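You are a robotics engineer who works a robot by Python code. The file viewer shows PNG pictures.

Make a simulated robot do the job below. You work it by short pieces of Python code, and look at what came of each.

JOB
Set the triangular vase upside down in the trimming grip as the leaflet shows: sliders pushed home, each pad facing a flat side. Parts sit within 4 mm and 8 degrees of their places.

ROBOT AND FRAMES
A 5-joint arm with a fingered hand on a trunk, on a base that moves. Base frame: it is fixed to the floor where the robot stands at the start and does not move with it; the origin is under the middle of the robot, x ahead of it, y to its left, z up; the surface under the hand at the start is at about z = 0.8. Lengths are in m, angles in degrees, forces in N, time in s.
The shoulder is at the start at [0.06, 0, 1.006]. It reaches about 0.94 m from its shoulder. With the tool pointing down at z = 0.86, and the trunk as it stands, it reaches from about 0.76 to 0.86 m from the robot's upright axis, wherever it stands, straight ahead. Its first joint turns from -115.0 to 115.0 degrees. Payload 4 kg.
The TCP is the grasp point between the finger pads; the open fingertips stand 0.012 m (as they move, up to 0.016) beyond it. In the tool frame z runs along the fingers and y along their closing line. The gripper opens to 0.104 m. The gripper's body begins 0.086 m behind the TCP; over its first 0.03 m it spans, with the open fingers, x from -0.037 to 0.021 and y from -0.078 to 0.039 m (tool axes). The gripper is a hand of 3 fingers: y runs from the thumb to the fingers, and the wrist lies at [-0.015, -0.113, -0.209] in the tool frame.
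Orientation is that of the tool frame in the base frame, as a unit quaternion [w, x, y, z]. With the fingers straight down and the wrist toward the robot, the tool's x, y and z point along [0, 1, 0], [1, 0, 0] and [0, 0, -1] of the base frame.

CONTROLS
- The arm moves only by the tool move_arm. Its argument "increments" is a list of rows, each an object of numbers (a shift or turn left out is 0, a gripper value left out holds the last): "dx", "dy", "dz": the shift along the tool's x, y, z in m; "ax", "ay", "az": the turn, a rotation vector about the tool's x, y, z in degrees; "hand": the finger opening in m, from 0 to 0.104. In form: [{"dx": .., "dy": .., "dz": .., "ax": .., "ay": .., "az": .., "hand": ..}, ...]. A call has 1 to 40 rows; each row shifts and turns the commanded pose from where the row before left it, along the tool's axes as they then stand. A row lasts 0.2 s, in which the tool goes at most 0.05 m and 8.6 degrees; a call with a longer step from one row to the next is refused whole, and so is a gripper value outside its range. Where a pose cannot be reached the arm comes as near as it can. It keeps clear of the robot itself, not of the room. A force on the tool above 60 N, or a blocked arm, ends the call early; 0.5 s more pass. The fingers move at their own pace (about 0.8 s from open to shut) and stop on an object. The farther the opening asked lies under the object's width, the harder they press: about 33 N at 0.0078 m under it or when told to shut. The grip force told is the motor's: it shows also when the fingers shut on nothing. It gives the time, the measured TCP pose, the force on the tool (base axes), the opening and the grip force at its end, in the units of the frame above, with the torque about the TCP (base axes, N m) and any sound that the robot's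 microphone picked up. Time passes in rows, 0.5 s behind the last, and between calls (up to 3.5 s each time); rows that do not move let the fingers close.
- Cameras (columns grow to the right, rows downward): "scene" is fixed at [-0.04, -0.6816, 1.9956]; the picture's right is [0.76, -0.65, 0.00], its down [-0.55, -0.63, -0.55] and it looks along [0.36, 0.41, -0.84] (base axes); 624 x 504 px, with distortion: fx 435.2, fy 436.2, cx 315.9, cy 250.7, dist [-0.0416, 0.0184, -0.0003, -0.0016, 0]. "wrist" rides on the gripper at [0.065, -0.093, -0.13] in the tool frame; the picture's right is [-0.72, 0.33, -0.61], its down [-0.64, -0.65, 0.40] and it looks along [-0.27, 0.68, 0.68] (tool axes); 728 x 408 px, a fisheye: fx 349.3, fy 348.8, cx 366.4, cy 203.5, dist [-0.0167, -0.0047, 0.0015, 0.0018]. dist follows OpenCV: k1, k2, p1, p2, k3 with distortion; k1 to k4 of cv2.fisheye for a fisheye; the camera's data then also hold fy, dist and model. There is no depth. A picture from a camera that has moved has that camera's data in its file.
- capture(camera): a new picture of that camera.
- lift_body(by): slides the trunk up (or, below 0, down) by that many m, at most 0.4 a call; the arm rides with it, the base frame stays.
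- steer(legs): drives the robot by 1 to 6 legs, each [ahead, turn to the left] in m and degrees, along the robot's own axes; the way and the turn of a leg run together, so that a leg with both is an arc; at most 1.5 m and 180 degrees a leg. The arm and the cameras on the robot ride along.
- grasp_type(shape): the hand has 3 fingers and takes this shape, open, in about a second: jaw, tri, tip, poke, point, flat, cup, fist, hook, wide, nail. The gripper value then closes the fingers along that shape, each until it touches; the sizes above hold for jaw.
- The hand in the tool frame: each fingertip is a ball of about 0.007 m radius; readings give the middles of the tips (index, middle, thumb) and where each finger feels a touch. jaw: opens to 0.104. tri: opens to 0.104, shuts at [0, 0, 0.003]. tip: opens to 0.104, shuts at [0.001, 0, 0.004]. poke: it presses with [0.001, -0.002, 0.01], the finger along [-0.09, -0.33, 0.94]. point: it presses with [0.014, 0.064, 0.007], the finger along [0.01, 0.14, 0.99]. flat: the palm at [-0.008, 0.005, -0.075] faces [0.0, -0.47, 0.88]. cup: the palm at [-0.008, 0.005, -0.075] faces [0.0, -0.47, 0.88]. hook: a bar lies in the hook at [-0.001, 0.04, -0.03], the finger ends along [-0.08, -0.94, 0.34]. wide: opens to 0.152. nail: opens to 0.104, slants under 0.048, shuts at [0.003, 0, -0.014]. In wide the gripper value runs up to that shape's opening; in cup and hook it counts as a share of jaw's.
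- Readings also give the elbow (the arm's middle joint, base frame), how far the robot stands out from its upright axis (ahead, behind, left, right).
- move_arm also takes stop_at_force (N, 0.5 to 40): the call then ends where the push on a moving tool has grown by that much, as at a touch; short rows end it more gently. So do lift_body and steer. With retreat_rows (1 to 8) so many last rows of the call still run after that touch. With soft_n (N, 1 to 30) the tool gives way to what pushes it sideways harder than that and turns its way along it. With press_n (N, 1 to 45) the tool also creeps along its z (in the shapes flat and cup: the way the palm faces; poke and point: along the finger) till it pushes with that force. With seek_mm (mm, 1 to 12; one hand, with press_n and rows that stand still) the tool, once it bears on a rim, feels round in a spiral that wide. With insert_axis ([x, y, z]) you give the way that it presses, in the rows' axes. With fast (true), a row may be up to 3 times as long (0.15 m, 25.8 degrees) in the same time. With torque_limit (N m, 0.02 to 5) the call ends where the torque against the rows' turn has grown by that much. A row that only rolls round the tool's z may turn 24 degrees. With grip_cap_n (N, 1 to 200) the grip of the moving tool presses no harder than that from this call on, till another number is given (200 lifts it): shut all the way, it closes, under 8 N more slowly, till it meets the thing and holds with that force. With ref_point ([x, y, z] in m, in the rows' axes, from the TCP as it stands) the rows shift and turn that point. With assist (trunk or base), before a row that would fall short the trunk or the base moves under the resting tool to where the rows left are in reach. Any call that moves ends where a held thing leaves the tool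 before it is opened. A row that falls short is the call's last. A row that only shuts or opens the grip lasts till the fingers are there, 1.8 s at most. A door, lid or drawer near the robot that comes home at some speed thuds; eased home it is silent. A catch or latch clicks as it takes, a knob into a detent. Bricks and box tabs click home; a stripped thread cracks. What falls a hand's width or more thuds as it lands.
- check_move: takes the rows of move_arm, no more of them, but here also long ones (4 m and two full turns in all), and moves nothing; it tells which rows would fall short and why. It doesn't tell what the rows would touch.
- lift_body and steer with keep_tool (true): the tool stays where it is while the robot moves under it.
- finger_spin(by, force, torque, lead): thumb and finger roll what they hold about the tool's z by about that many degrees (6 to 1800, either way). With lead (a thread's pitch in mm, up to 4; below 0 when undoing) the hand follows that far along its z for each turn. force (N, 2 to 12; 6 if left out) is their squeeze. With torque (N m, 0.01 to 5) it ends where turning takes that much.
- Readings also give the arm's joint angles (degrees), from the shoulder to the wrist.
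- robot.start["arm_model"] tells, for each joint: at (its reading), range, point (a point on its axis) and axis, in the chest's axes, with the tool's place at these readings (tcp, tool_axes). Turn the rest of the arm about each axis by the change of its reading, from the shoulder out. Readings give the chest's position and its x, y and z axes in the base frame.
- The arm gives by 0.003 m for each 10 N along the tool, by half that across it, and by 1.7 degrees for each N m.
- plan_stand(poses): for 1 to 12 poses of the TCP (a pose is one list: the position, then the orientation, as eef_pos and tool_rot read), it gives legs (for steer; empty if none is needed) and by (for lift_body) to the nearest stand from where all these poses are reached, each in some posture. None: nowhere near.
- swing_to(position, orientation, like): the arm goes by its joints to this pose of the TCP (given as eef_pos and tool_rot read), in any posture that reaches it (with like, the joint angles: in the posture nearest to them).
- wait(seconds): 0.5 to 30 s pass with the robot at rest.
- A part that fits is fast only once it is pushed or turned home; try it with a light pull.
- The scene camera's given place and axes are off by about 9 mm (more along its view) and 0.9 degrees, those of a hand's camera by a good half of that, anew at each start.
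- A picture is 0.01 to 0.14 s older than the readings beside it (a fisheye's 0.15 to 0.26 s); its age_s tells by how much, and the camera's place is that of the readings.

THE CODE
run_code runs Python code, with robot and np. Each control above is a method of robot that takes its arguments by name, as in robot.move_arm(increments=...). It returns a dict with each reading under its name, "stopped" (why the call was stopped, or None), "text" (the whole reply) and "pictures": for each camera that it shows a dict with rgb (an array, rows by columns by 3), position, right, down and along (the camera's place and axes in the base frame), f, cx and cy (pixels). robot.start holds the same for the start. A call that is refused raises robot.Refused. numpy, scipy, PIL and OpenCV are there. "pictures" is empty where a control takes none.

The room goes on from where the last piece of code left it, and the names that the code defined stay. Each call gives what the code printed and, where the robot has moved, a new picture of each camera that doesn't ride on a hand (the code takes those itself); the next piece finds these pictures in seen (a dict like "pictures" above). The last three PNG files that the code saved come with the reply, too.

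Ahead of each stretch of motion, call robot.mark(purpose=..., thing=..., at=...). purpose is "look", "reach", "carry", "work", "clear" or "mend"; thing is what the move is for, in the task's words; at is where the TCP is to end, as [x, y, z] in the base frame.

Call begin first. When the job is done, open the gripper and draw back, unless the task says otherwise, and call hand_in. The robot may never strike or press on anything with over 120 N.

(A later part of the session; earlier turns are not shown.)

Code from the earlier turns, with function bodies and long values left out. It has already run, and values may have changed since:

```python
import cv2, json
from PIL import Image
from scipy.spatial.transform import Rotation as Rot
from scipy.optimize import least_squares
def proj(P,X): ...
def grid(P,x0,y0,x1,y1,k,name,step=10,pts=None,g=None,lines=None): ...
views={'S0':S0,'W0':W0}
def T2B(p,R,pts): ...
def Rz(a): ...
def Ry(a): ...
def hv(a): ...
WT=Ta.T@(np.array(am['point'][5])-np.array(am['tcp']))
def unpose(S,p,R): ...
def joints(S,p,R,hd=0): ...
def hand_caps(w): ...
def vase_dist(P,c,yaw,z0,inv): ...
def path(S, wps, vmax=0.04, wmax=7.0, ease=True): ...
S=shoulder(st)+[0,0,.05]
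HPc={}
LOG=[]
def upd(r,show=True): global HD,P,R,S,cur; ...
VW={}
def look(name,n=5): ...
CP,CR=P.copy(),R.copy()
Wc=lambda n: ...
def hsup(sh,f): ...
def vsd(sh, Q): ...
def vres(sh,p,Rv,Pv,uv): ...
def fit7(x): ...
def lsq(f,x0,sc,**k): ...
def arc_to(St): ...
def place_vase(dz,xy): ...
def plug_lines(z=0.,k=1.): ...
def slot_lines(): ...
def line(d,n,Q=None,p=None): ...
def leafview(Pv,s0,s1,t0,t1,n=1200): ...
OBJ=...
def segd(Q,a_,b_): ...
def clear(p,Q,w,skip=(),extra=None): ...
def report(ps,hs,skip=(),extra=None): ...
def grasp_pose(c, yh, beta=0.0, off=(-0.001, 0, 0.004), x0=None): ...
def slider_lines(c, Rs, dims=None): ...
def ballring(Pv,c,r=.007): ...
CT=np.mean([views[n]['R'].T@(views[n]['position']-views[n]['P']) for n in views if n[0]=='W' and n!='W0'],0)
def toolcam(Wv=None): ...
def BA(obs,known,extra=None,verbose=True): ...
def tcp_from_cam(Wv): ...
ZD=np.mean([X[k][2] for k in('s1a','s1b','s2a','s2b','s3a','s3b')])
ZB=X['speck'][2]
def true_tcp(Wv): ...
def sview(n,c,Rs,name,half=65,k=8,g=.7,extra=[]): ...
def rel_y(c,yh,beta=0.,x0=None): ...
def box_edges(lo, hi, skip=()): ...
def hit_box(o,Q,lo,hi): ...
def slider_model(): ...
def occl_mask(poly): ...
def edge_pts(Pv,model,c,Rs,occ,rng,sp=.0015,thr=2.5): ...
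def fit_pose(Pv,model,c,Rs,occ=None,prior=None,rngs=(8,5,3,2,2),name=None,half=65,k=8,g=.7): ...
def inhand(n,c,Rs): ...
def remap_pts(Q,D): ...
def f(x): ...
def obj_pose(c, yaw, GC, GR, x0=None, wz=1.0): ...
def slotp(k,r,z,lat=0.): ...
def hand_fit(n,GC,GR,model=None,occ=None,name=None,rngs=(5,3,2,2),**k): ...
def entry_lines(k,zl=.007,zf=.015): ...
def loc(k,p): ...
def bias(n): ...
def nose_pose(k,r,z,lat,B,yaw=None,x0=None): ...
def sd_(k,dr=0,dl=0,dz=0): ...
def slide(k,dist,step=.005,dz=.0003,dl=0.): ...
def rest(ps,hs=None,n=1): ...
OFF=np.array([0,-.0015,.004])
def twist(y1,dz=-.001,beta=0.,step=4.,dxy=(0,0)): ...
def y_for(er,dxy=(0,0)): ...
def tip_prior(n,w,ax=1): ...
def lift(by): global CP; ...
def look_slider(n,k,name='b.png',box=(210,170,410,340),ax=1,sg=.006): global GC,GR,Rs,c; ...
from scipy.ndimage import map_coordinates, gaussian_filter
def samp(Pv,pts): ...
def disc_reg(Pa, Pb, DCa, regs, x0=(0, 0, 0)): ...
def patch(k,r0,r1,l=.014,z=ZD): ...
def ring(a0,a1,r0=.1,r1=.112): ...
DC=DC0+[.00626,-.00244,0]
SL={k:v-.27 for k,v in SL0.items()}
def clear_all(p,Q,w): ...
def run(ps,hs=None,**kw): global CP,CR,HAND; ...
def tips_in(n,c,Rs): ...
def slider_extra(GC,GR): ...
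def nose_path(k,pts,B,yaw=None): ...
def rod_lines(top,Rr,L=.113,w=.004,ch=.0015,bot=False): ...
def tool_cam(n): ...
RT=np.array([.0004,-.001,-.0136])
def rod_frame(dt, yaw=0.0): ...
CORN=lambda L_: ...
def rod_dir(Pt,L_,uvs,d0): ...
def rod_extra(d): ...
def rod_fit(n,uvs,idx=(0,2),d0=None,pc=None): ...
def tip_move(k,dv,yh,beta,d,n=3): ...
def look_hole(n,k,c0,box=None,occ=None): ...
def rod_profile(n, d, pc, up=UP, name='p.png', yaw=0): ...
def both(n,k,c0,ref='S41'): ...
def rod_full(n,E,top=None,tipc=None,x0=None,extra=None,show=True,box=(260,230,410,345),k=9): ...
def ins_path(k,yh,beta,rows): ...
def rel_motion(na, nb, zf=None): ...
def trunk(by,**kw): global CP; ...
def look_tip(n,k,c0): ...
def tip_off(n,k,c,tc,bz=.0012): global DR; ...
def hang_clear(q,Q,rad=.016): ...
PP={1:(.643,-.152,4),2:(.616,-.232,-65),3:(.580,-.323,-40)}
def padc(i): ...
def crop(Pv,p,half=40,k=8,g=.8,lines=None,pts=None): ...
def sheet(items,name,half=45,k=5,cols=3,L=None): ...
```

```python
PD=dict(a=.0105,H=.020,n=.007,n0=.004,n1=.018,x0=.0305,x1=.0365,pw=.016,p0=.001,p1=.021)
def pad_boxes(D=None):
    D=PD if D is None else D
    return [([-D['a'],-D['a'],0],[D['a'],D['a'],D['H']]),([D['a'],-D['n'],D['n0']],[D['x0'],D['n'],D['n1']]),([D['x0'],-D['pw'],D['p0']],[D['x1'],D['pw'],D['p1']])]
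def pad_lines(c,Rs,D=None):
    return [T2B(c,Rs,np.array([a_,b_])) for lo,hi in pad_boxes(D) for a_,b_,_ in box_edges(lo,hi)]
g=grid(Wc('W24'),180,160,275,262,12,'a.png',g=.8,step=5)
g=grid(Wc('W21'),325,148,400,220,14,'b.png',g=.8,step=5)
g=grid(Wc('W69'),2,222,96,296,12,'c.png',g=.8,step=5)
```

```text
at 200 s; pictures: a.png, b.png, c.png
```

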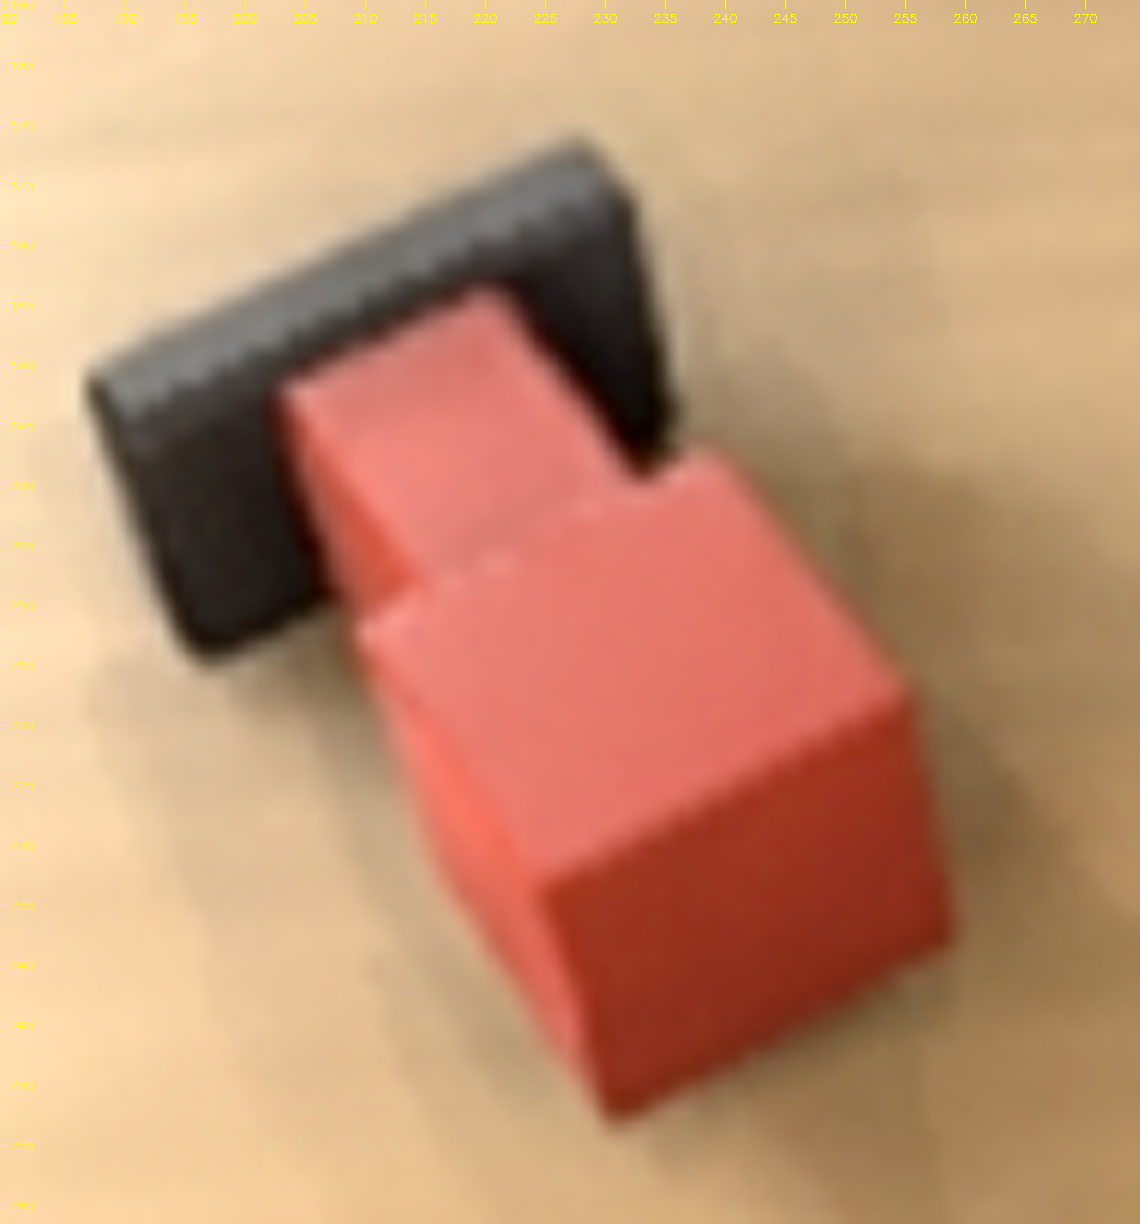

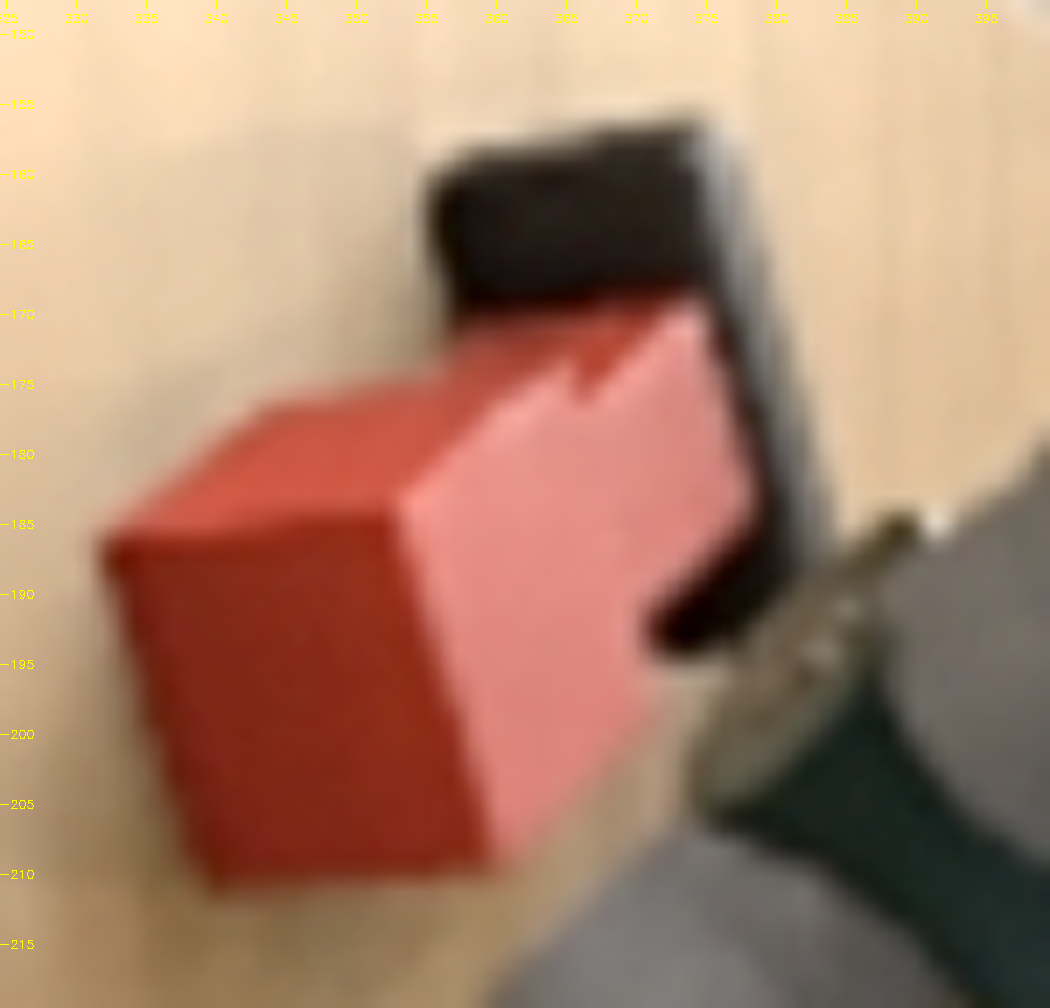

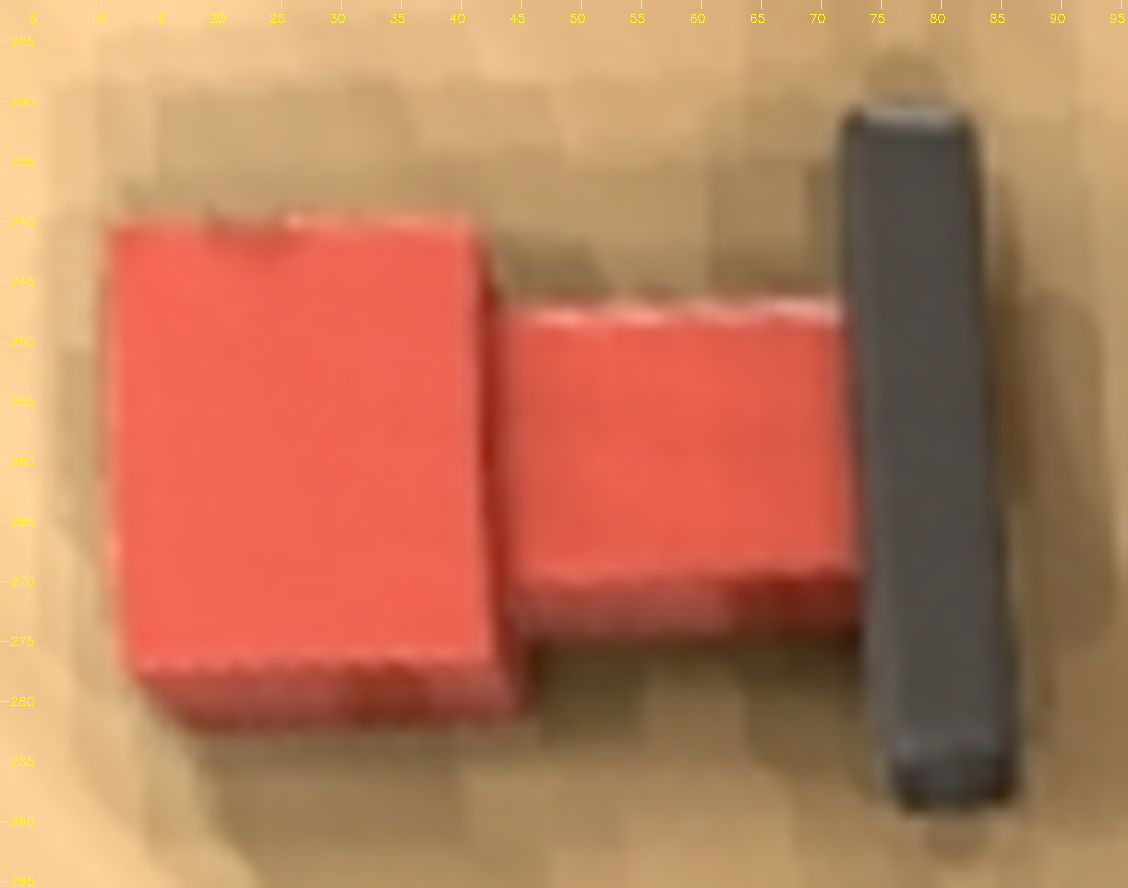

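```python
keys=list(PD.keys())
def pad_model(D=None,bev=0.):
    D=PD if D is None else D; B=pad_boxes(D); E=box_edges(*B[0])
    for e_ in box_edges(*B[1]):
        if abs(e_[0][0]-D['a'])<1e-9 and abs(e_[1][0]-D['a'])<1e-9: continue
        E.append(e_)
    E+=box_edges(*B[2]); return E,B
obs=[((-1,1,1),(224.8,233.3)),((-1,-1,1),(255.4,217.2)),((1,-1,1),(238.9,196.8)),((1,1,1),(209.1,212.0)),((-1,1,0),(230.5,254.1)),((-1,-1,0),(259.1,237.9)),((1,1,0),(216.2,232))]
def f(x):
    D=dict(zip(keys,x[3:]*1e-3)); c_=np.r_[x[:2]*1e-3,ZB]
    Q=[[s[0]*D['a'],s[1]*D['a'],s[2]*D['H']] for s,_ in obs]+[[D['x0'],D['n'],D['n1']],[D['x0'],-D['n'],D['n1']],[D['x1'],D['pw'],D['p1']],[D['x1'],-D['pw'],D['p1']],[D['x0'],-D['pw'],D['p1']],[D['x0'],D['pw'],D['p0']],[D['x0'],-D['pw'],D['p0']]]
    U_=[u for _,u in obs]+[(202.9,192),(220.5,183.5),(186.4,191),(228,170.5),(232.2,175.8),(196.2,215.5),(236.2,195.4)]
    return np.r_[(proj(Wc('W24'),T2B(c_,Rz(x[2]),np.array(Q)))-U_).ravel(),(x[3:]-np.array(list(PD.values()))*1e3)*.3]
so=least_squares(f,np.r_[643,-152,4,np.array(list(PD.values()))*1e3]); print(so.x.round(1),np.abs(so.fun[:28]).max())
PD=dict(zip(keys,so.x[3:]*1e-3))
flat=lambda z0: (lambda c,R: np.r_[(c[2]-z0)/1e-4,Rot.from_matrix(R).as_euler('ZYX')[1:]/.002])
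items=[('W24',1),('W21',1),('W22',1),('W41',1),('W42',1),('W24',2),('W41',2),('W42',2),('W60',2),('W69',2),('W68',2),('W32',3),('W69',3),('W70',3),('W68',3)]
def occ_of(n):
    im=views[n]['rgb'].astype(float); hsv=cv2.cvtColor(views[n]['rgb'],cv2.COLOR_RGB2HSV)
    m=np.zeros(im.shape[:2],np.uint8)
    poly={'W24':[[(345,245),(362,210),(390,190),(395,170),(420,160),(420,250)]],'W21':[[(370,200),(380,185),(400,175),(400,230),(360,230)]],'W22':[[(394,185),(405,165),(430,155),(430,200),(390,200)]]}.get(n,[])
    for p_ in poly: cv2.fillPoly(m,[np.array(p_,np.int32)],1)
    return m>0
fits={}
for n,i in items:
    # coarse start by the red blob
    Pv=Wc(n); a,b,y=PP[i]; c_=np.array([a,b,ZB]); best=None
    im=Pv['rgb'].astype(float); red=((im[...,0]>1.9*im[...,1])&(im[...,0]>50)).astype(np.float32); red=cv2.GaussianBlur(red,(0,0),1)
    Qs=np.array([[x,y_,PD['H']] for x in np.linspace(-.0095,.0095,5) for y_ in np.linspace(-.0095,.0095,5)]+[[x,y_,PD['n1']] for x in np.linspace(.013,.029,5) for y_ in(-.006,0,.006)]+[[x,y_,0.001] for x in(-.0095,.0095) for y_ in(-.0095,.0095)])
    for dx in np.arange(-8,8.1,1):
        for dy in np.arange(-8,8.1,1):
            u=proj(Pv,T2B(c_+[dx*1e-3,dy*1e-3,0],Rz(y),Qs)); s=map_coordinates(red,[u[:,1],u[:,0]],order=1,mode='nearest').sum()-.002*(dx*dx+dy*dy)
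            if best is None or s>best[0]: best=(s,dx,dy)
    print(n,i,end=' '); fits[n,i]=fit_pose(Pv,pad_model(),c_+[best[1]*1e-3,best[2]*1e-3,0],Rz(y),occ_of(n),prior=flat(ZB),rngs=(4,3,2,2))
sheet(items,'a.png',cols=5,k=4,L=lambda n,i:pad_lines(*fits[n,i]))
```

```text
[ 639.7 -152.7    8.7   10.9   19.7    6.9    4.    19.    31.4   38.
   16.5    2.3   20.9] 0.516615235818449
W24 1 fit n 245 rms 0.37 c [ 0.6398 -0.1527  0.8108] yaw,pitch,roll [ 8.9  -0.04  0.01]
W21 1 fit n 177 rms 0.49 c [ 0.6392 -0.1482  0.8108] yaw,pitch,roll [1.36 0.04 0.01]
W22 1 fit n 160 rms 0.49 c [ 0.6403 -0.1503  0.8108] yaw,pitch,roll [1.68 0.02 0.01]
W41 1 fit n 200 rms 0.33 c [ 0.6379 -0.1521  0.8108] yaw,pitch,roll [ 7.03 -0.01 -0.01]
W42 1 fit n 239 rms 0.43 c [ 0.6367 -0.1529  0.8108] yaw,pitch,roll [ 6.5  -0.02  0.01]
W24 2 fit n 129 rms 0.37 c [ 0.6156 -0.2345  0.8108] yaw,pitch,roll [-65.8   -0.04   0.  ]
W41 2 fit n 152 rms 0.40 c [ 0.6139 -0.2336  0.8108] yaw,pitch,roll [-65.52  -0.01  -0.  ]
W42 2 fit n 156 rms 0.46 c [ 0.6127 -0.2346  0.8108] yaw,pitch,roll [-64.1   -0.02  -0.  ]
W60 2 fit n 154 rms 0.45 c [ 0.6142 -0.2331  0.8108] yaw,pitch,roll [-66.46  -0.02  -0.  ]
W69 2 fit n 213 rms 0.45 c [ 0.6147 -0.2336  0.8108] yaw,pitch,roll [-64.79   0.01  -0.02]
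W68 2 fit n 193 rms 0.40 c [ 0.6153 -0.2326  0.8108] yaw,pitch,roll [-64.7   0.   -0. ]
W32 3 fit n 238 rms 0.41 c [ 0.5817 -0.3222  0.8108] yaw,pitch,roll [-35.64   0.02   0.01]
W69 3 fit n 200 rms 0.43 c [ 0.5775 -0.3242  0.8108] yaw,pitch,roll [-36.55  -0.02  -0.02]
W70 3 fit n 173 rms 0.45 c [ 0.577  -0.3239  0.8108] yaw,pitch,roll [-37.35  -0.02  -0.  ]
W68 3 fit n 167 rms 0.47 c [ 0.5782 -0.3225  0.8108] yaw,pitch,roll [-36.74  -0.02  -0.01]
at 200 s; pictures: a.png
```

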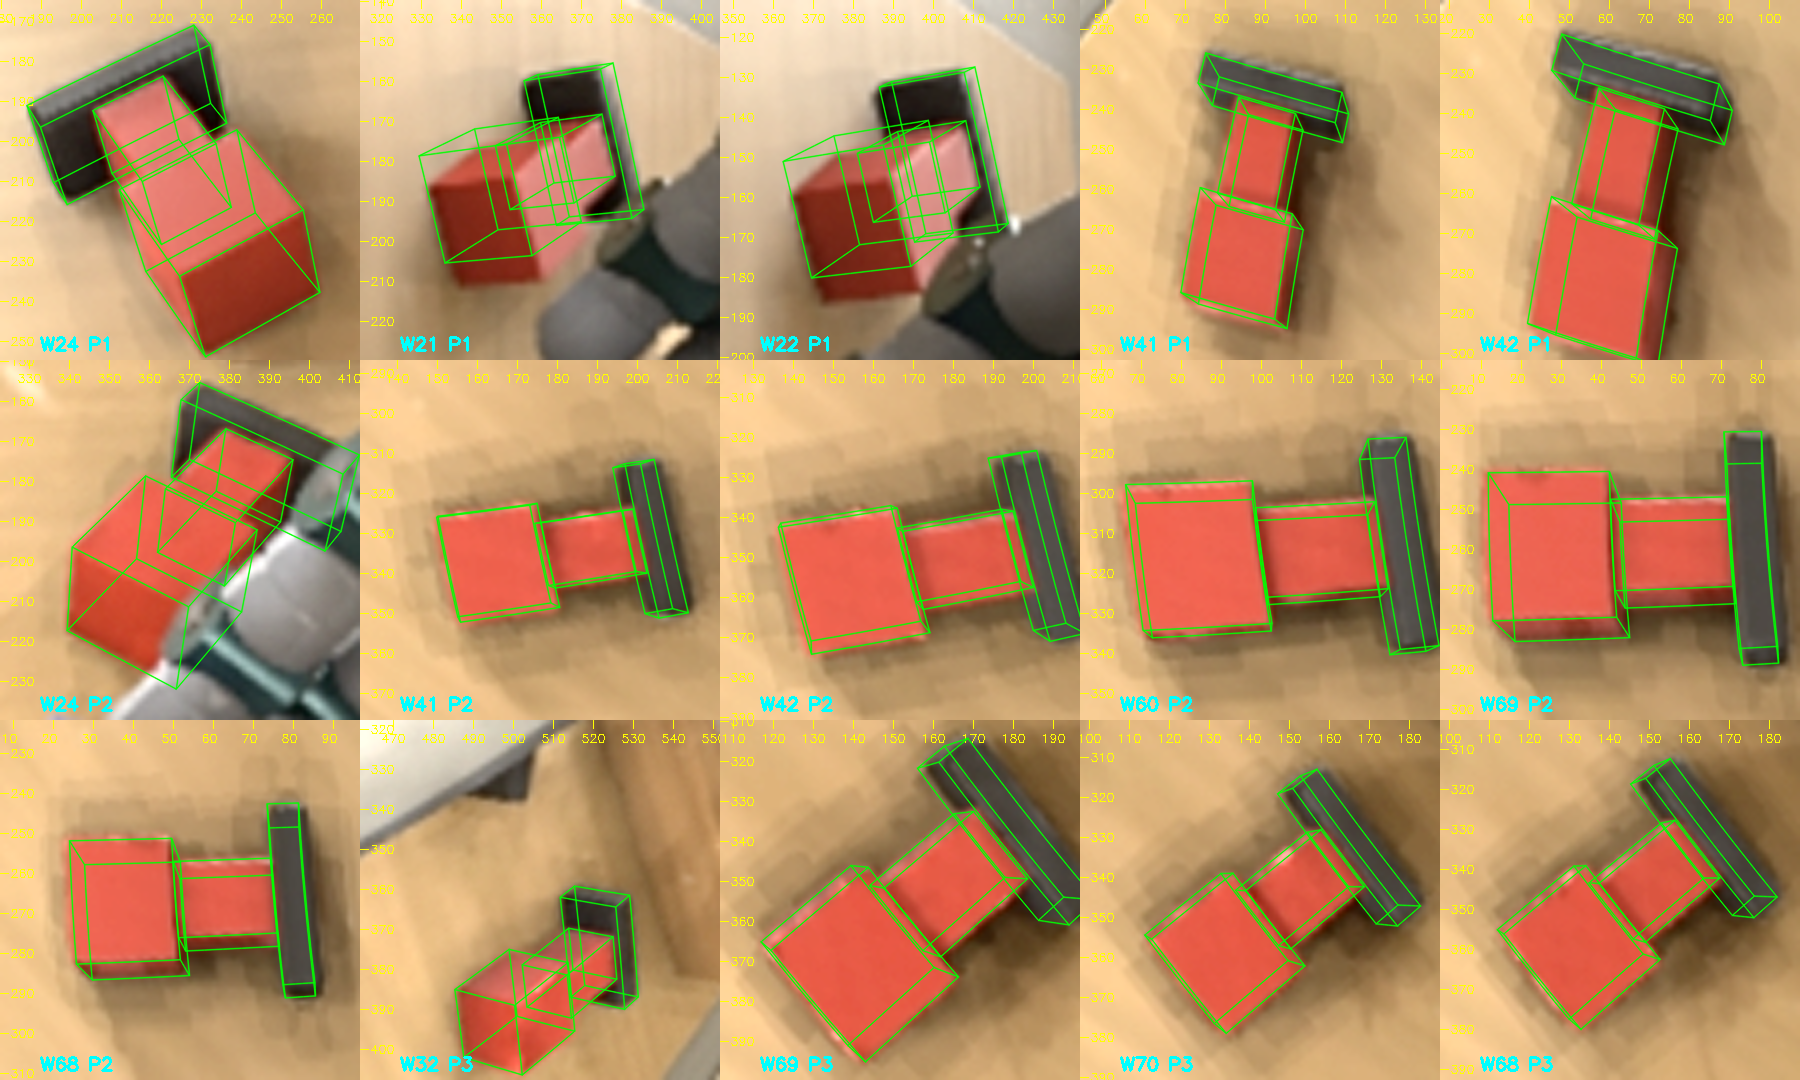

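```python
X={it:np.r_[fits[it][0][:2]*1e3,Rot.from_matrix(fits[it][1]).as_euler('ZYX',degrees=True)[0]] for it in items}
for n in('W21','W22'):
    Pv=Wc(n); ub={'W21':[(331.7,186.3),(339.5,211.5),(352.8,183.8),(360,210)],'W22':[(364.2,159.7),(372.5,186.3),(389.5,155),(397.3,183.5)]}[n]
    Qb=np.array([[-1,1,0],[-1,-1,0],[-1,1,1],[-1,-1,1]])*[PD['a'],PD['a'],PD['H']]
    so=least_squares(lambda x:(proj(Pv,T2B(np.r_[x*1e-3,ZB],Rz(8),Qb))-ub).ravel(),[640,-152]); X[n,1]=np.r_[so.x,8]; print(so.x,so.fun.round(1))
pit=0.
def edge_ids(Pv,D,c_,Rs,occ,rng):
    E,B=pad_model(D); out=[]
    for j,e_ in enumerate(E):
        try: r_=edge_pts(Pv,([e_],B),c_,Rs,occ,rng)
        except Exception as ex: r_=[]
        if len(r_)==0: continue
        Q,uv,nn=r_; t=(Q-e_[0])@(e_[1]-e_[0])/np.sum((e_[1]-e_[0])**2)
        out+=[(j,t_,u_,n_) for t_,u_,n_ in zip(t,uv,nn)]
    return [np.array(z) for z in zip(*out)]
def ppose(x,pit): return np.r_[x[:2]*1e-3,ZB+.011*np.sin(np.radians(abs(pit)))],Rz(x[2])@Ry(pit)
WCs={n:Wc(n) for n,_ in items}
for rng in (2.5,2,1.5):
    OB={it:edge_ids(WCs[it[0]],PD,*ppose(X[it],pit),occ_of(it[0]),rng) for it in items}
    def f(z):
        D=dict(zip(keys,z[:10]*1e-3)); E,_=pad_model(D); A=np.array([e_[0] for e_ in E]); B_=np.array([e_[1] for e_ in E]); out=[]
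        for m,it in enumerate(items):
            j,t,u_,n_=OB[it]; Q=A[j]+(B_[j]-A[j])*t[:,None]; out.append(((proj(WCs[it[0]],T2B(*ppose(z[11+3*m:14+3*m],z[10]),Q))-u_)*n_).sum(1))
        return np.r_[np.concatenate(out),z[10]*.3]
    so=least_squares(f,np.r_[np.array([PD[k_] for k_ in keys])*1e3,pit,np.concatenate([X[it] for it in items])],loss='cauchy',f_scale=.5)
    PD=dict(zip(keys,so.x[:10]*1e-3)); pit=so.x[10]; X={it:so.x[11+3*m:14+3*m] for m,it in enumerate(items)}
    print({k_:round(v*1e3,2) for k_,v in PD.items()},round(pit,2),np.sqrt(np.mean(so.fun**2)))
for it in items: print(it,X[it].round(1))
sheet(items,'a.png',cols=5,k=4,L=lambda n,i:pad_lines(*ppose(X[n,i],pit)))
```

```text
[ 640.5192 -153.1822] [-0.5 -0.  -0.3  0.1  0.2 -0.1  0.8  0. ]
[ 641.7351 -154.9779] [ 0.1 -0.8  0.2  0.3 -0.2  0.1 -0.   0.4]
{'a': np.float64(10.97), 'H': np.float64(19.95), 'n': np.float64(7.06), 'n0': np.float64(3.78), 'n1': np.float64(17.6), 'x0': np.float64(32.35), 'x1': np.float64(39.58), 'pw': np.float64(16.63), 'p0': np.float64(0.3), 'p1': np.float64(19.16)} -0.97 0.6373884285630327
{'a': np.float64(10.97), 'H': np.float64(19.91), 'n': np.float64(7.05), 'n0': np.float64(3.4), 'n1': np.float64(17.52), 'x0': np.float64(32.45), 'x1': np.float64(40.68), 'pw': np.float64(16.61), 'p0': np.float64(0.24), 'p1': np.float64(18.28)} -0.86 0.5827834120554819
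{'a': np.float64(10.97), 'H': np.float64(19.89), 'n': np.float64(7.04), 'n0': np.float64(3.32), 'n1': np.float64(17.5), 'x0': np.float64(32.46), 'x1': np.float64(41.03), 'pw': np.float64(16.58), 'p0': np.float64(0.2), 'p1': np.float64(17.99)} -0.83 0.4792435447482726
('W24', 1) [ 639.8 -152.7    8.3]
('W21', 1) [ 639.8 -152.8    8. ]
('W22', 1) [ 640.7 -154.6    8.1]
('W41', 1) [ 637.5 -152.3    8.2]
('W42', 1) [ 636.3 -153.     7.8]
('W24', 2) [ 615.7 -234.6  -64.7]
('W41', 2) [ 613.8 -233.3  -65.4]
('W42', 2) [ 612.7 -234.2  -64.7]
('W60', 2) [ 614.  -232.8  -65.7]
('W69', 2) [ 614.5 -233.1  -64.4]
('W68', 2) [ 615.1 -231.9  -64.7]
('W32', 3) [ 581.7 -322.1  -37.5]
('W69', 3) [ 577.4 -324.   -37.3]
('W70', 3) [ 577.  -323.8  -37.8]
('W68', 3) [ 577.9 -322.3  -37.4]
at 200 s; pictures: a.png
```

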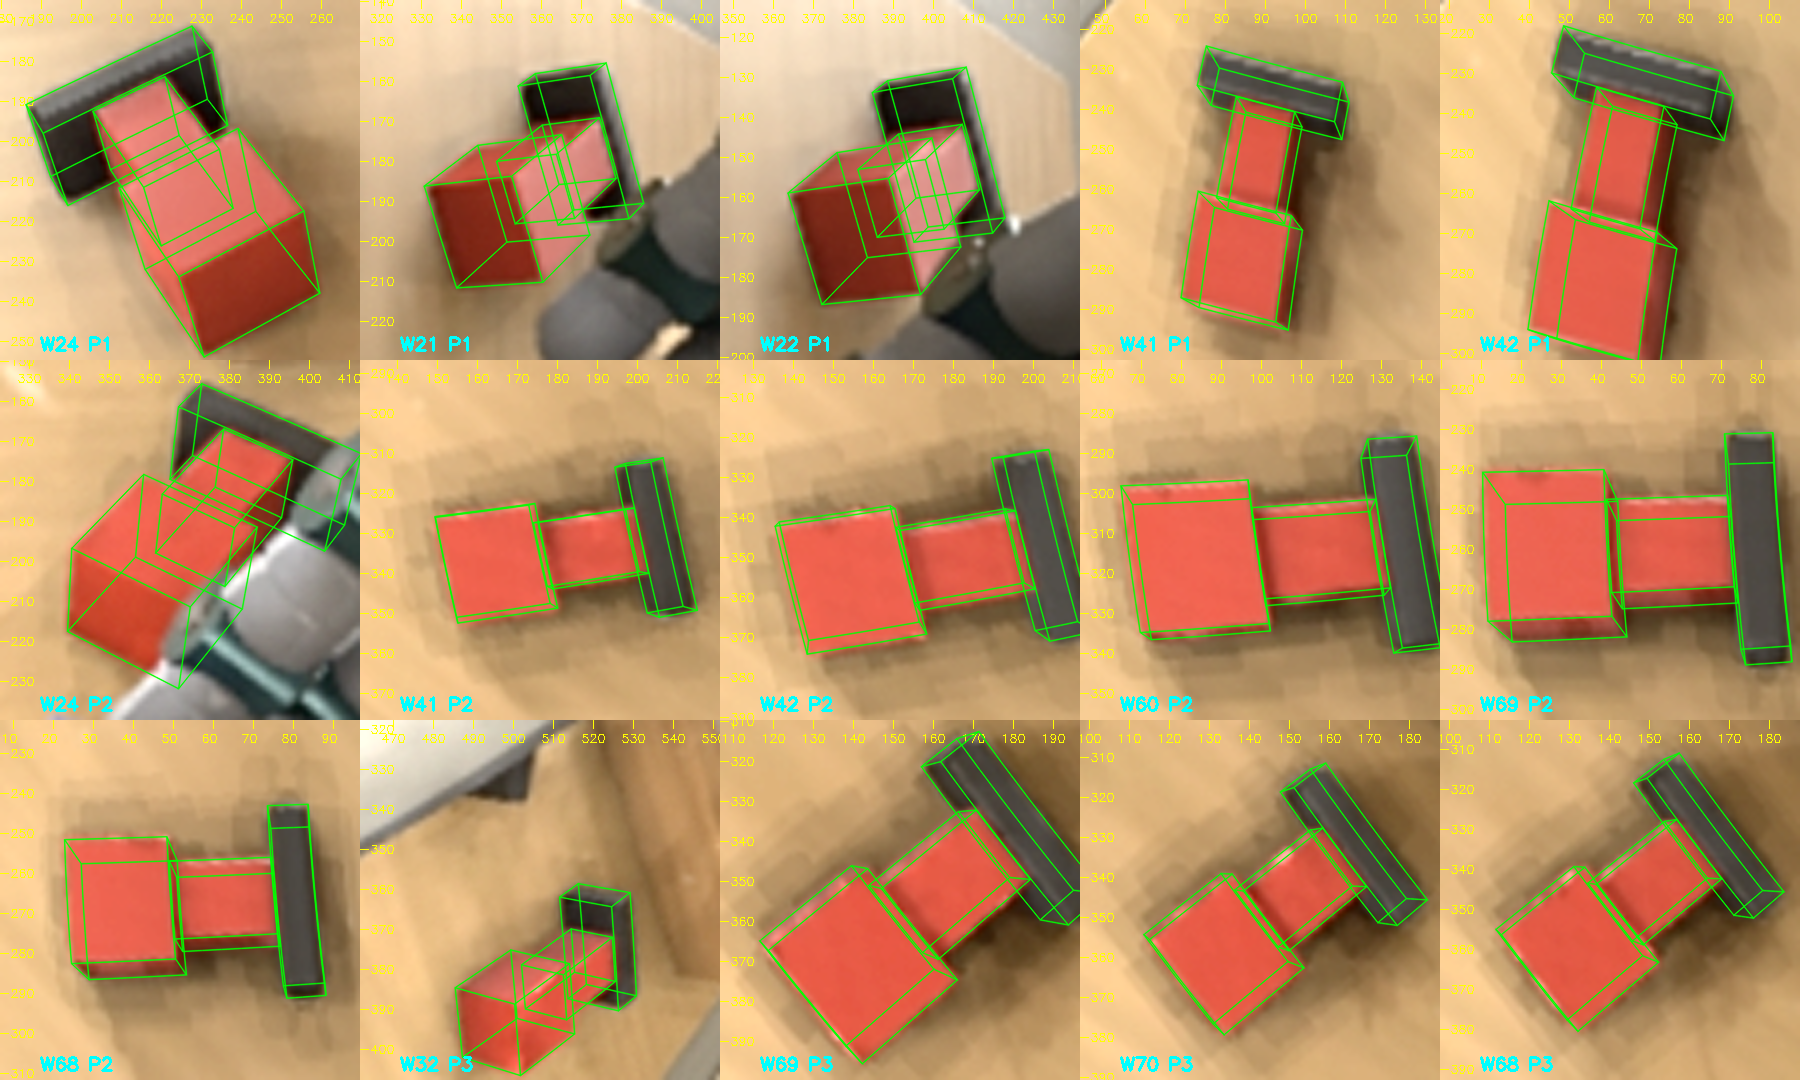

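```python
PD.update(a=.011,H=.020,n=.007,n0=.003,n1=.017,x0=.0325,x1=.0405,pw=.0166,p0=.0003,p1=.0192)
PP={1:(.639,-.153,8.1),2:(.6145,-.2335,-65.),3:(.578,-.323,-37.5)}
seen_=set()
for l in LOG:
    key=(l['shape'],round(l['finger_gap'],3))
    if key not in seen_ and l['finger_gap']<.08:
        seen_.add(key); print(l['clock'],l['shape'],l['finger_gap'],l['finger_force'],l['fingertips'])
for z in(.94,.95,.96,.97,.98,1.0,1.02):
    print(z,[round(.0762-float(vase_dist(slotp(k,.0762,z)[None],DC,91.8,ZD,True)[0]),4) for k in(1,2,3)])
```

```text
40.1 wide 0.0551 0.1 [[0.0052, 0.0349, 0.0035], [-0.0107, 0.0351, 0.0043], [-0.0005, -0.0353, 0.0028]]
41.3 wide 0.0452 0.2 [[0.0051, 0.0301, 0.0036], [-0.011, 0.0302, 0.0041], [-0.0001, -0.0306, 0.0031]]
42.4 wide 0.0236 2.5 [[0.0061, 0.0172, 0.0043], [-0.0103, 0.0175, 0.0032], [-0.0003, -0.0217, 0.0036]]
43.6 wide 0.0223 2.8 [[0.0061, 0.0172, 0.0043], [-0.0103, 0.0175, 0.0032], [-0.0003, -0.0217, 0.0036]]
47.8 wide 0.02 12.1 [[0.0061, 0.0172, 0.0043], [-0.0103, 0.0175, 0.0032], [-0.0005, -0.0208, 0.0032]]
49.3 wide 0.021 12.5 [[0.0061, 0.0172, 0.0043], [-0.0097, 0.0166, 0.0033], [-0.0005, -0.0208, 0.0032]]
60.2 wide 0.0465 0.0 [[0.0063, 0.0302, 0.004], [-0.0108, 0.0299, 0.004], [0.0002, -0.0315, 0.0037]]
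64.6 wide 0.0508 0.1 [[0.0059, 0.0325, 0.0041], [-0.0111, 0.0325, 0.0042], [-0.0003, -0.0329, 0.0029]]
66.0 wide 0.0441 0.1 [[0.0057, 0.0295, 0.004], [-0.0112, 0.0294, 0.0037], [0.0004, -0.0298, 0.0026]]
67.0 wide 0.0261 3.1 [[0.0068, 0.0193, 0.0043], [-0.0108, 0.0198, 0.0046], [-0.0003, -0.0206, 0.0028]]
72.4 wide 0.0326 0.2 [[0.0067, 0.0235, 0.0044], [-0.0108, 0.0232, 0.0037], [0.0008, -0.0245, 0.0028]]
73.5 wide 0.0245 11.9 [[0.0067, 0.017, 0.0041], [-0.0108, 0.0179, 0.003], [-0.0003, -0.0203, 0.0032]]
75.7 wide 0.0231 12.5 [[0.0067, 0.017, 0.0041], [-0.0108, 0.0179, 0.003], [-0.0013, -0.02, 0.0032]]
86.3 wide 0.0335 0.0 [[0.0058, 0.0229, 0.0041], [-0.0106, 0.0239, 0.0039], [0.0001, -0.0253, 0.0028]]
97.4 wide 0.0501 0.2 [[0.0058, 0.0317, 0.0041], [-0.0107, 0.0317, 0.004], [-0.0004, -0.034, 0.0034]]
99.1 wide 0.037 2.6 [[0.005, 0.024, 0.005], [-0.0114, 0.025, 0.0023], [0.0, -0.0265, 0.002]]
100.7 wide 0.0361 3.4 [[0.005, 0.024, 0.005], [-0.0111, 0.0247, 0.0037], [-0.0009, -0.0264, 0.0032]]
102.1 wide 0.0349 7.1 [[0.005, 0.024, 0.005], [-0.0111, 0.0247, 0.0037], [0.0014, -0.0241, 0.0016]]
118.9 wide 0.0583 0.1 [[0.0056, 0.0367, 0.0037], [-0.011, 0.0361, 0.0046], [-0.0003, -0.0379, 0.0031]]
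129.1 tip 0.0235 0.1 [[0.0003, 0.0185, 0.0044], [-0.0099, -0.0037, -0.0488], [0.0003, -0.0213, 0.0032]]
131.0 tip 0.0137 4.3 [[0.0004, 0.0102, 0.0026], [-0.0088, -0.0027, -0.0557], [-0.0002, -0.0099, 0.0019]]
137.2 tip 0.0101 5.0 [[0.0004, 0.0102, 0.0026], [-0.009, -0.0023, -0.0571], [0.0008, -0.0108, 0.0018]]
145.0 tip 0.0116 5.0 [[0.0004, 0.0102, 0.0026], [-0.009, -0.0023, -0.0571], [-0.0002, -0.0087, 0.0017]]
149.9 tip 0.0091 9.6 [[0.0012, 0.0088, 0.0028], [-0.0086, -0.0031, -0.0576], [0.0013, -0.0079, 0.0018]]
151.9 tip 0.0066 19.7 [[0.0009, 0.0081, 0.0033], [-0.0086, -0.0031, -0.0576], [0.001, -0.007, 0.0021]]
157.9 tip 0.0227 0.1 [[0.0003, 0.017, 0.0024], [-0.0074, -0.0047, -0.05], [0.0001, -0.0177, 0.0037]]
161.7 tip 0.0311 0.1 [[0.0006, 0.0229, 0.0046], [-0.0094, -0.0037, -0.0468], [-0.0001, -0.0241, 0.0029]]
163.6 tip 0.0192 0.2 [[0.0001, 0.0178, 0.0037], [-0.0094, -0.0037, -0.0468], [0.0002, -0.0187, 0.0035]]
165.4 tip 0.0108 19.6 [[0.0016, 0.0078, 0.002], [-0.0087, -0.0037, -0.055], [0.0008, -0.0092, 0.0002]]
177.0 tip 0.0076 8.2 [[0.001, 0.0084, 0.0035], [-0.0086, -0.0023, -0.0581], [0.0016, -0.0104, 0.0033]]
178.7 tip 0.0258 0.1 [[0.0006, 0.0193, 0.0033], [-0.0088, -0.0037, -0.0494], [-0.0004, -0.0193, 0.0037]]
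182.4 tip 0.0334 0.1 [[-0.0002, 0.0226, 0.0034], [-0.0087, -0.0043, -0.0475], [0.0, -0.0238, 0.0025]]
184.1 tip 0.0249 0.0 [[0.0003, 0.0184, 0.0025], [-0.009, -0.0041, -0.047], [-0.0003, -0.0191, 0.0033]]
188.0 tip 0.003 5.3 [[0.0015, 0.0081, 0.0041], [-0.009, -0.0014, -0.0567], [-0.0003, -0.0098, 0.0027]]
197.2 tip 0.0049 5.4 [[0.0015, 0.0081, 0.0041], [-0.009, -0.0014, -0.0567], [-0.0003, -0.0098, 0.0027]]
0.94 [0.036, 0.036, 0.036]
0.95 [0.0351, 0.0351, 0.0351]
0.96 [0.0341, 0.0341, 0.0341]
0.97 [0.0329, 0.0329, 0.0329]
0.98 [0.0314, 0.0314, 0.0314]
1.0 [0.0279, 0.0279, 0.0279]
1.02 [0.0235, 0.0235, 0.0235]
at 200 s; pictures: none, as the robot has not moved
```

```python
OBJ['R2']=(slotp(2,.0762,.85),slotp(2,.0762,.972),.006)
for i in PP:
    a,b,y=PP[i]; OBJ['P%d'%i]=(np.array([a,b,.82]),np.array([a,b,.82])+.028*hv(y),.017)
PT=np.array([.0003,-.0005,.0033])   # pinch centre of the shape 'tip' at the pad's width
cP2=np.array([PP[2][0],PP[2][1],ZB+.012])
g2,Q2=grasp_pose(cP2,PP[2][2]+90,0,PT,[39,-50]); print(g2,joints(S,g2[:3],Q2,HD)[0],clear(g2[:3],Q2,.04,('P2',)),Q2.round(2),g2[:3]+Q2@CT)
cS1=slotp(1,.0762,.985); gs,Qs=grasp_pose(cS1,SL[1]-90,0,PT,[53,0]); print(gs,clear_all(gs[:3],Qs,.022),joints(S,gs[:3],Qs,HD)[0])
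print('twist end y',y_for(gs[3:5],(cP2-CP-CR@OFF)[:2]))
h,e,rho,_=unpose(S,CP,CR)
wps=[[*CP,e,rho,.024],[*(CP+sd_(2,.004,0,.03)),e,rho,.026],[*(CP+sd_(2,.025,-.05,.06)),e+4,rho-10,.03],[.40,-.40,1.0,50,5,.036],[.575,-.245,.905,43,-40,.042],[*(g2[:3]+[-.003,.003,.03]),g2[3],g2[4],.042],[*g2,.042]]
ps,hs=path(S,wps,vmax=.04,wmax=7.5)
ok=report(ps,hs,skip=('P2',))
```

```text
[  0.6143  -0.2318   0.8257  41.066  -48.95  ] [-35.5646  60.5429 118.6357 -48.1092 -48.95  ] ('floor', 1) [[-0.35  0.91  0.24]
 [ 0.75  0.42 -0.52]
 [-0.57 -0.   -0.82]] [ 0.4761 -0.1545  0.8955]
[ 0.3902 -0.5711  0.9883 52.9491 -3.3816] (27, array([-0.011,  0.018,  0.004])) [ 13.2744  33.3007 117.4696  -7.8178  -3.3816]
twist end y -12.810950002495135
26 [('R2', 6), ('R2', 12), ('R2', 34), ('R2', 50), ('R2', 63), ('vase', 73), ('vase', 76), ('vase', 81), ('vase', 87), ('vase', 100), ('R1', 110), ('R1', 120), ('R1', 137), ('R1', 157), ('floor', 167), ('floor', 160), ('P3', 147), ('P3', 130), ('P3', 117), ('P3', 106), ('P3', 98), ('floor', 91), ('floor', 71), ('floor', 43), ('floor', 15), ('floor', 1)]
J min [-36.  18. 119. -56. -49.] max [ 30.  61. 151. -24.  58.]
would fall short: row 3, 4, 5, 9 (row 3: joint 3 at its end (1 is at the shoulder); short by 0.005 m and 1.0 degrees; another posture of the arm reaches the last pose; with assist the robot looks for a place from which the rows are in reach)
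at 200 s; pictures: scene
```

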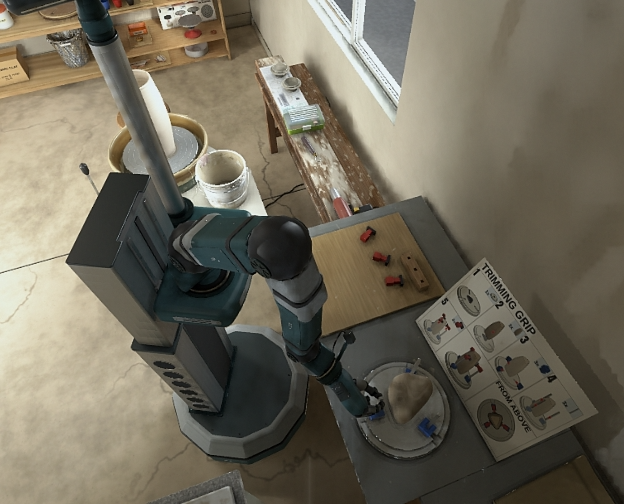

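```python
def hand_caps_tip(w):
    k=(0.104-w)/0.104; yt=w/2+.007; C=[]
    C.append((WT,WT+.085*RT,.043))
    for x in(-.016,.001): C.append(([x,-.055,-.13],[x,.024,-.082],.019))
    kn=[.006,.028,-.076]; pip=[.003,.052-.018*k,-.040+.008*k]; dip=[.0015,.5*(yt+.052-.018*k)+.002,-.015+.003*k]; tp=[.0003,yt,.0035]
    C+=[(kn,pip,.0095),(pip,dip,.009),(dip,tp,.0072)]
    C+=[([-.011,.028,-.076],[-.01,.028,-.033],.0095),([-.01,.028,-.033],[-.009,.005,-.03],.009),([-.009,.005,-.03],[-.009,-.004,-.048],.0075)]
    mc=[0,-.045+.02*k,-.052+.003*k]; ip=[0,-.054+.04*k,-.02]
    C+=[([0,-.028,-.092],mc,.015),(mc,ip,.0095),(ip,[0,-yt,.003],.0075)]
    C.append(([.065,-.093,-.13],[.02,-.075,-.15],.018))
    return C
hand_caps_jaw=hand_caps; hand_caps=hand_caps_tip; HPc.clear()
robot.mark(purpose='clear',thing='third rod',at=[float(x) for x in CP+[0,0,.045]])
r=run([(CP,CR)]*2,[.026,.026])
r=trunk(.045)
Wp=look('W77',8); Image.fromarray(Wp['rgb']).resize((1456,816),Image.LANCZOS).save('a.png')
```

```text
t 202.0 stop None P [ 0.2544 -0.5706  0.9585] herho [-78.2  33.3  58.2   0.3] S [ 0.1179 -0.1088  1.2261] base [0.0778, -0.0647, -47.6]
  F [0.1, 0.1, -0.4] T [-0.02, 0.0, 0.01] gap 0.0256 grip 0.0 J [30.5, 43.1, 0.0, 138.4, 0.0, -58.2, 58.4]
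  | mean force: [0.11, -0.06, 0.33]
  | joints allow a turn about the tool's z of: [0.0, 0.0]
  off aim mm [-2.5  1.6  0.4] deg [-0.16 -0.05 -0.06]
t 203.2 stop None P [ 0.2544 -0.5704  1.003 ] herho [-78.2  33.3  58.2   0.3] S [ 0.118  -0.1078  1.2683] base [0.0778, -0.0647, -47.6]
  F [0.1, -0.6, 0.8] T [0.01, 0.0, 0.0] gap 0.0255 grip 0.1 J [30.5, 42.6, 0.0, 138.5, 0.0, -57.9, 58.4]
trunk moved 0.0422
  vs tracked [-2.5  1.8 -0.1]
at 203 s; pictures: scene, a.png
```

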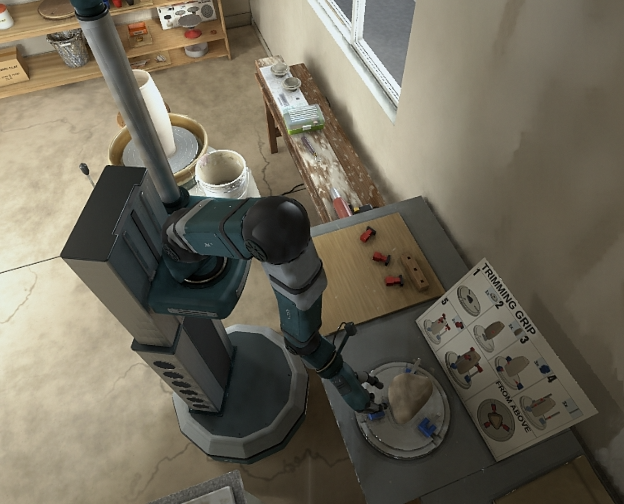

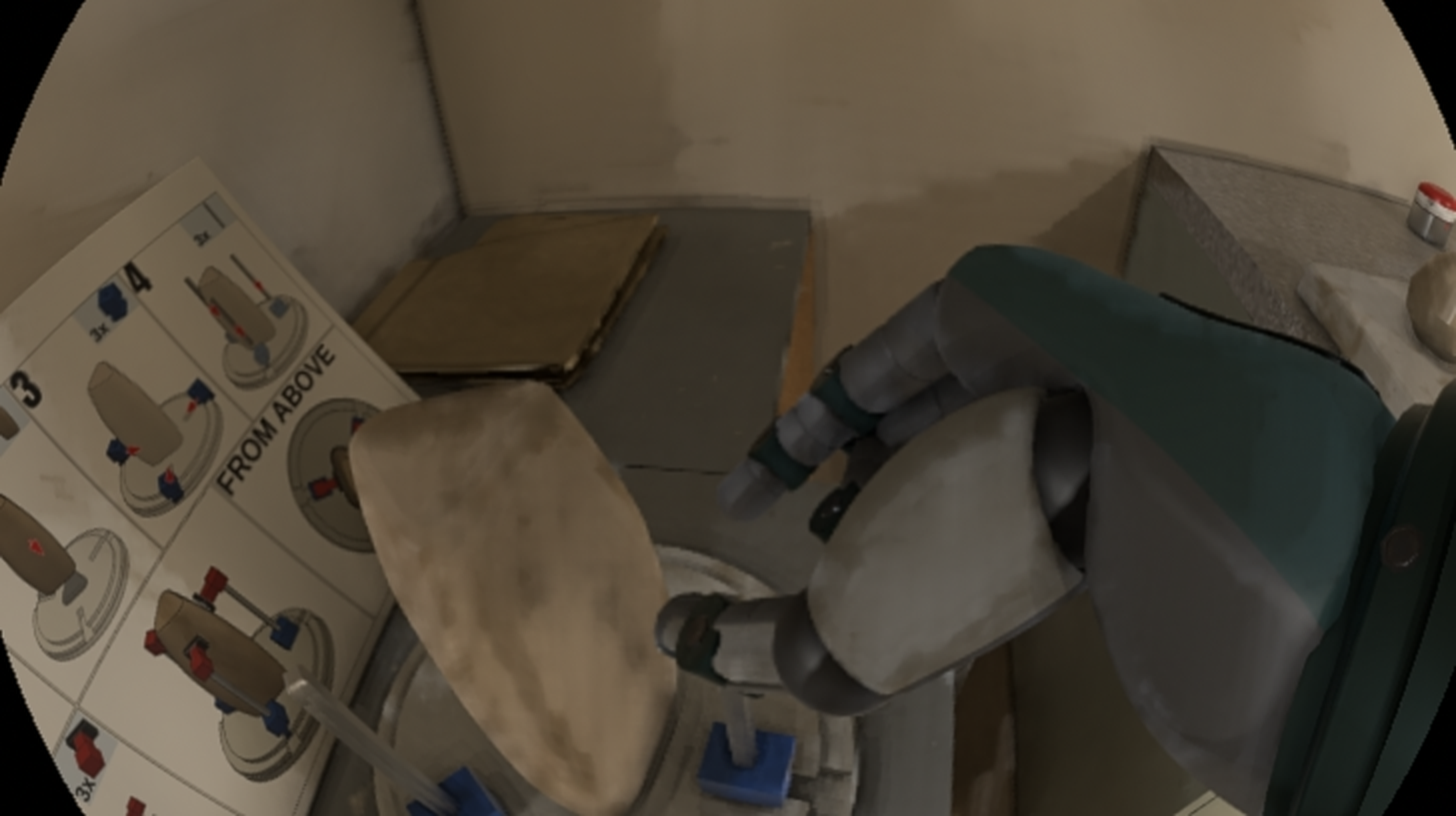

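```python
g2,Q2=grasp_pose(cP2,PP[2][2]+90,0,PT,[39,-50])
h,e,rho,_=unpose(S,CP,CR)
wps=[[*CP,e,rho,.026],[*(CP+sd_(2,.012,-.035,.012)),e+4,rho-7,.028],[.40,-.42,.995,48,5,.036],[.575,-.245,.905,43,-40,.042],[*(g2[:3]+[-.003,.003,.03]),g2[3],g2[4],.042],[*g2,.042]]
ps,hs=path(S,wps,vmax=.04,wmax=7.5)
ok=report(ps,hs,skip=('P2',))
if ok:
    robot.mark(purpose='reach',thing='first pad',at=[float(x) for x in g2[:3]])
    r=run(ps,hs)
    Wp=look('W78',8); Image.fromarray(Wp['rgb']).resize((1456,816),Image.LANCZOS).save('a.png')
```

```text
25 [('R2', 22), ('R2', 31), ('R2', 41), ('R2', 54), ('vase', 56), ('vase', 58), ('vase', 64), ('vase', 76), ('R1', 88), ('R1', 97), ('R1', 112), ('R1', 132), ('R1', 153), ('floor', 159), ('floor', 153), ('floor', 145), ('P3', 128), ('P3', 113), ('P3', 103), ('P3', 97), ('floor', 91), ('floor', 73), ('floor', 47), ('floor', 18), ('floor', 5)]
J min [-36.  30. 114. -56. -49.] max [ 30.  68. 146. -35.  56.]
every row is in reach
t 208.7 stop None P [ 0.6151 -0.2322  0.8272] herho [-12.2  40.5 -49.2   0.1] S [ 0.1181 -0.1079  1.2684] base [0.0777, -0.0647, -47.6]
  F [0.3, -0.2, 0.6] T [-0.01, 0.01, -0.04] gap 0.0397 grip 0.1 J [-35.4, 67.8, 0.0, 113.8, 0.0, -51.0, -49.0]
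  | joints allow a turn about the tool's z of: [0.0, 0.0]
  off aim mm [ 0.8 -0.4  1.6] deg [-0.08 -0.48  0.04]
at 209 s; pictures: scene, a.png
```

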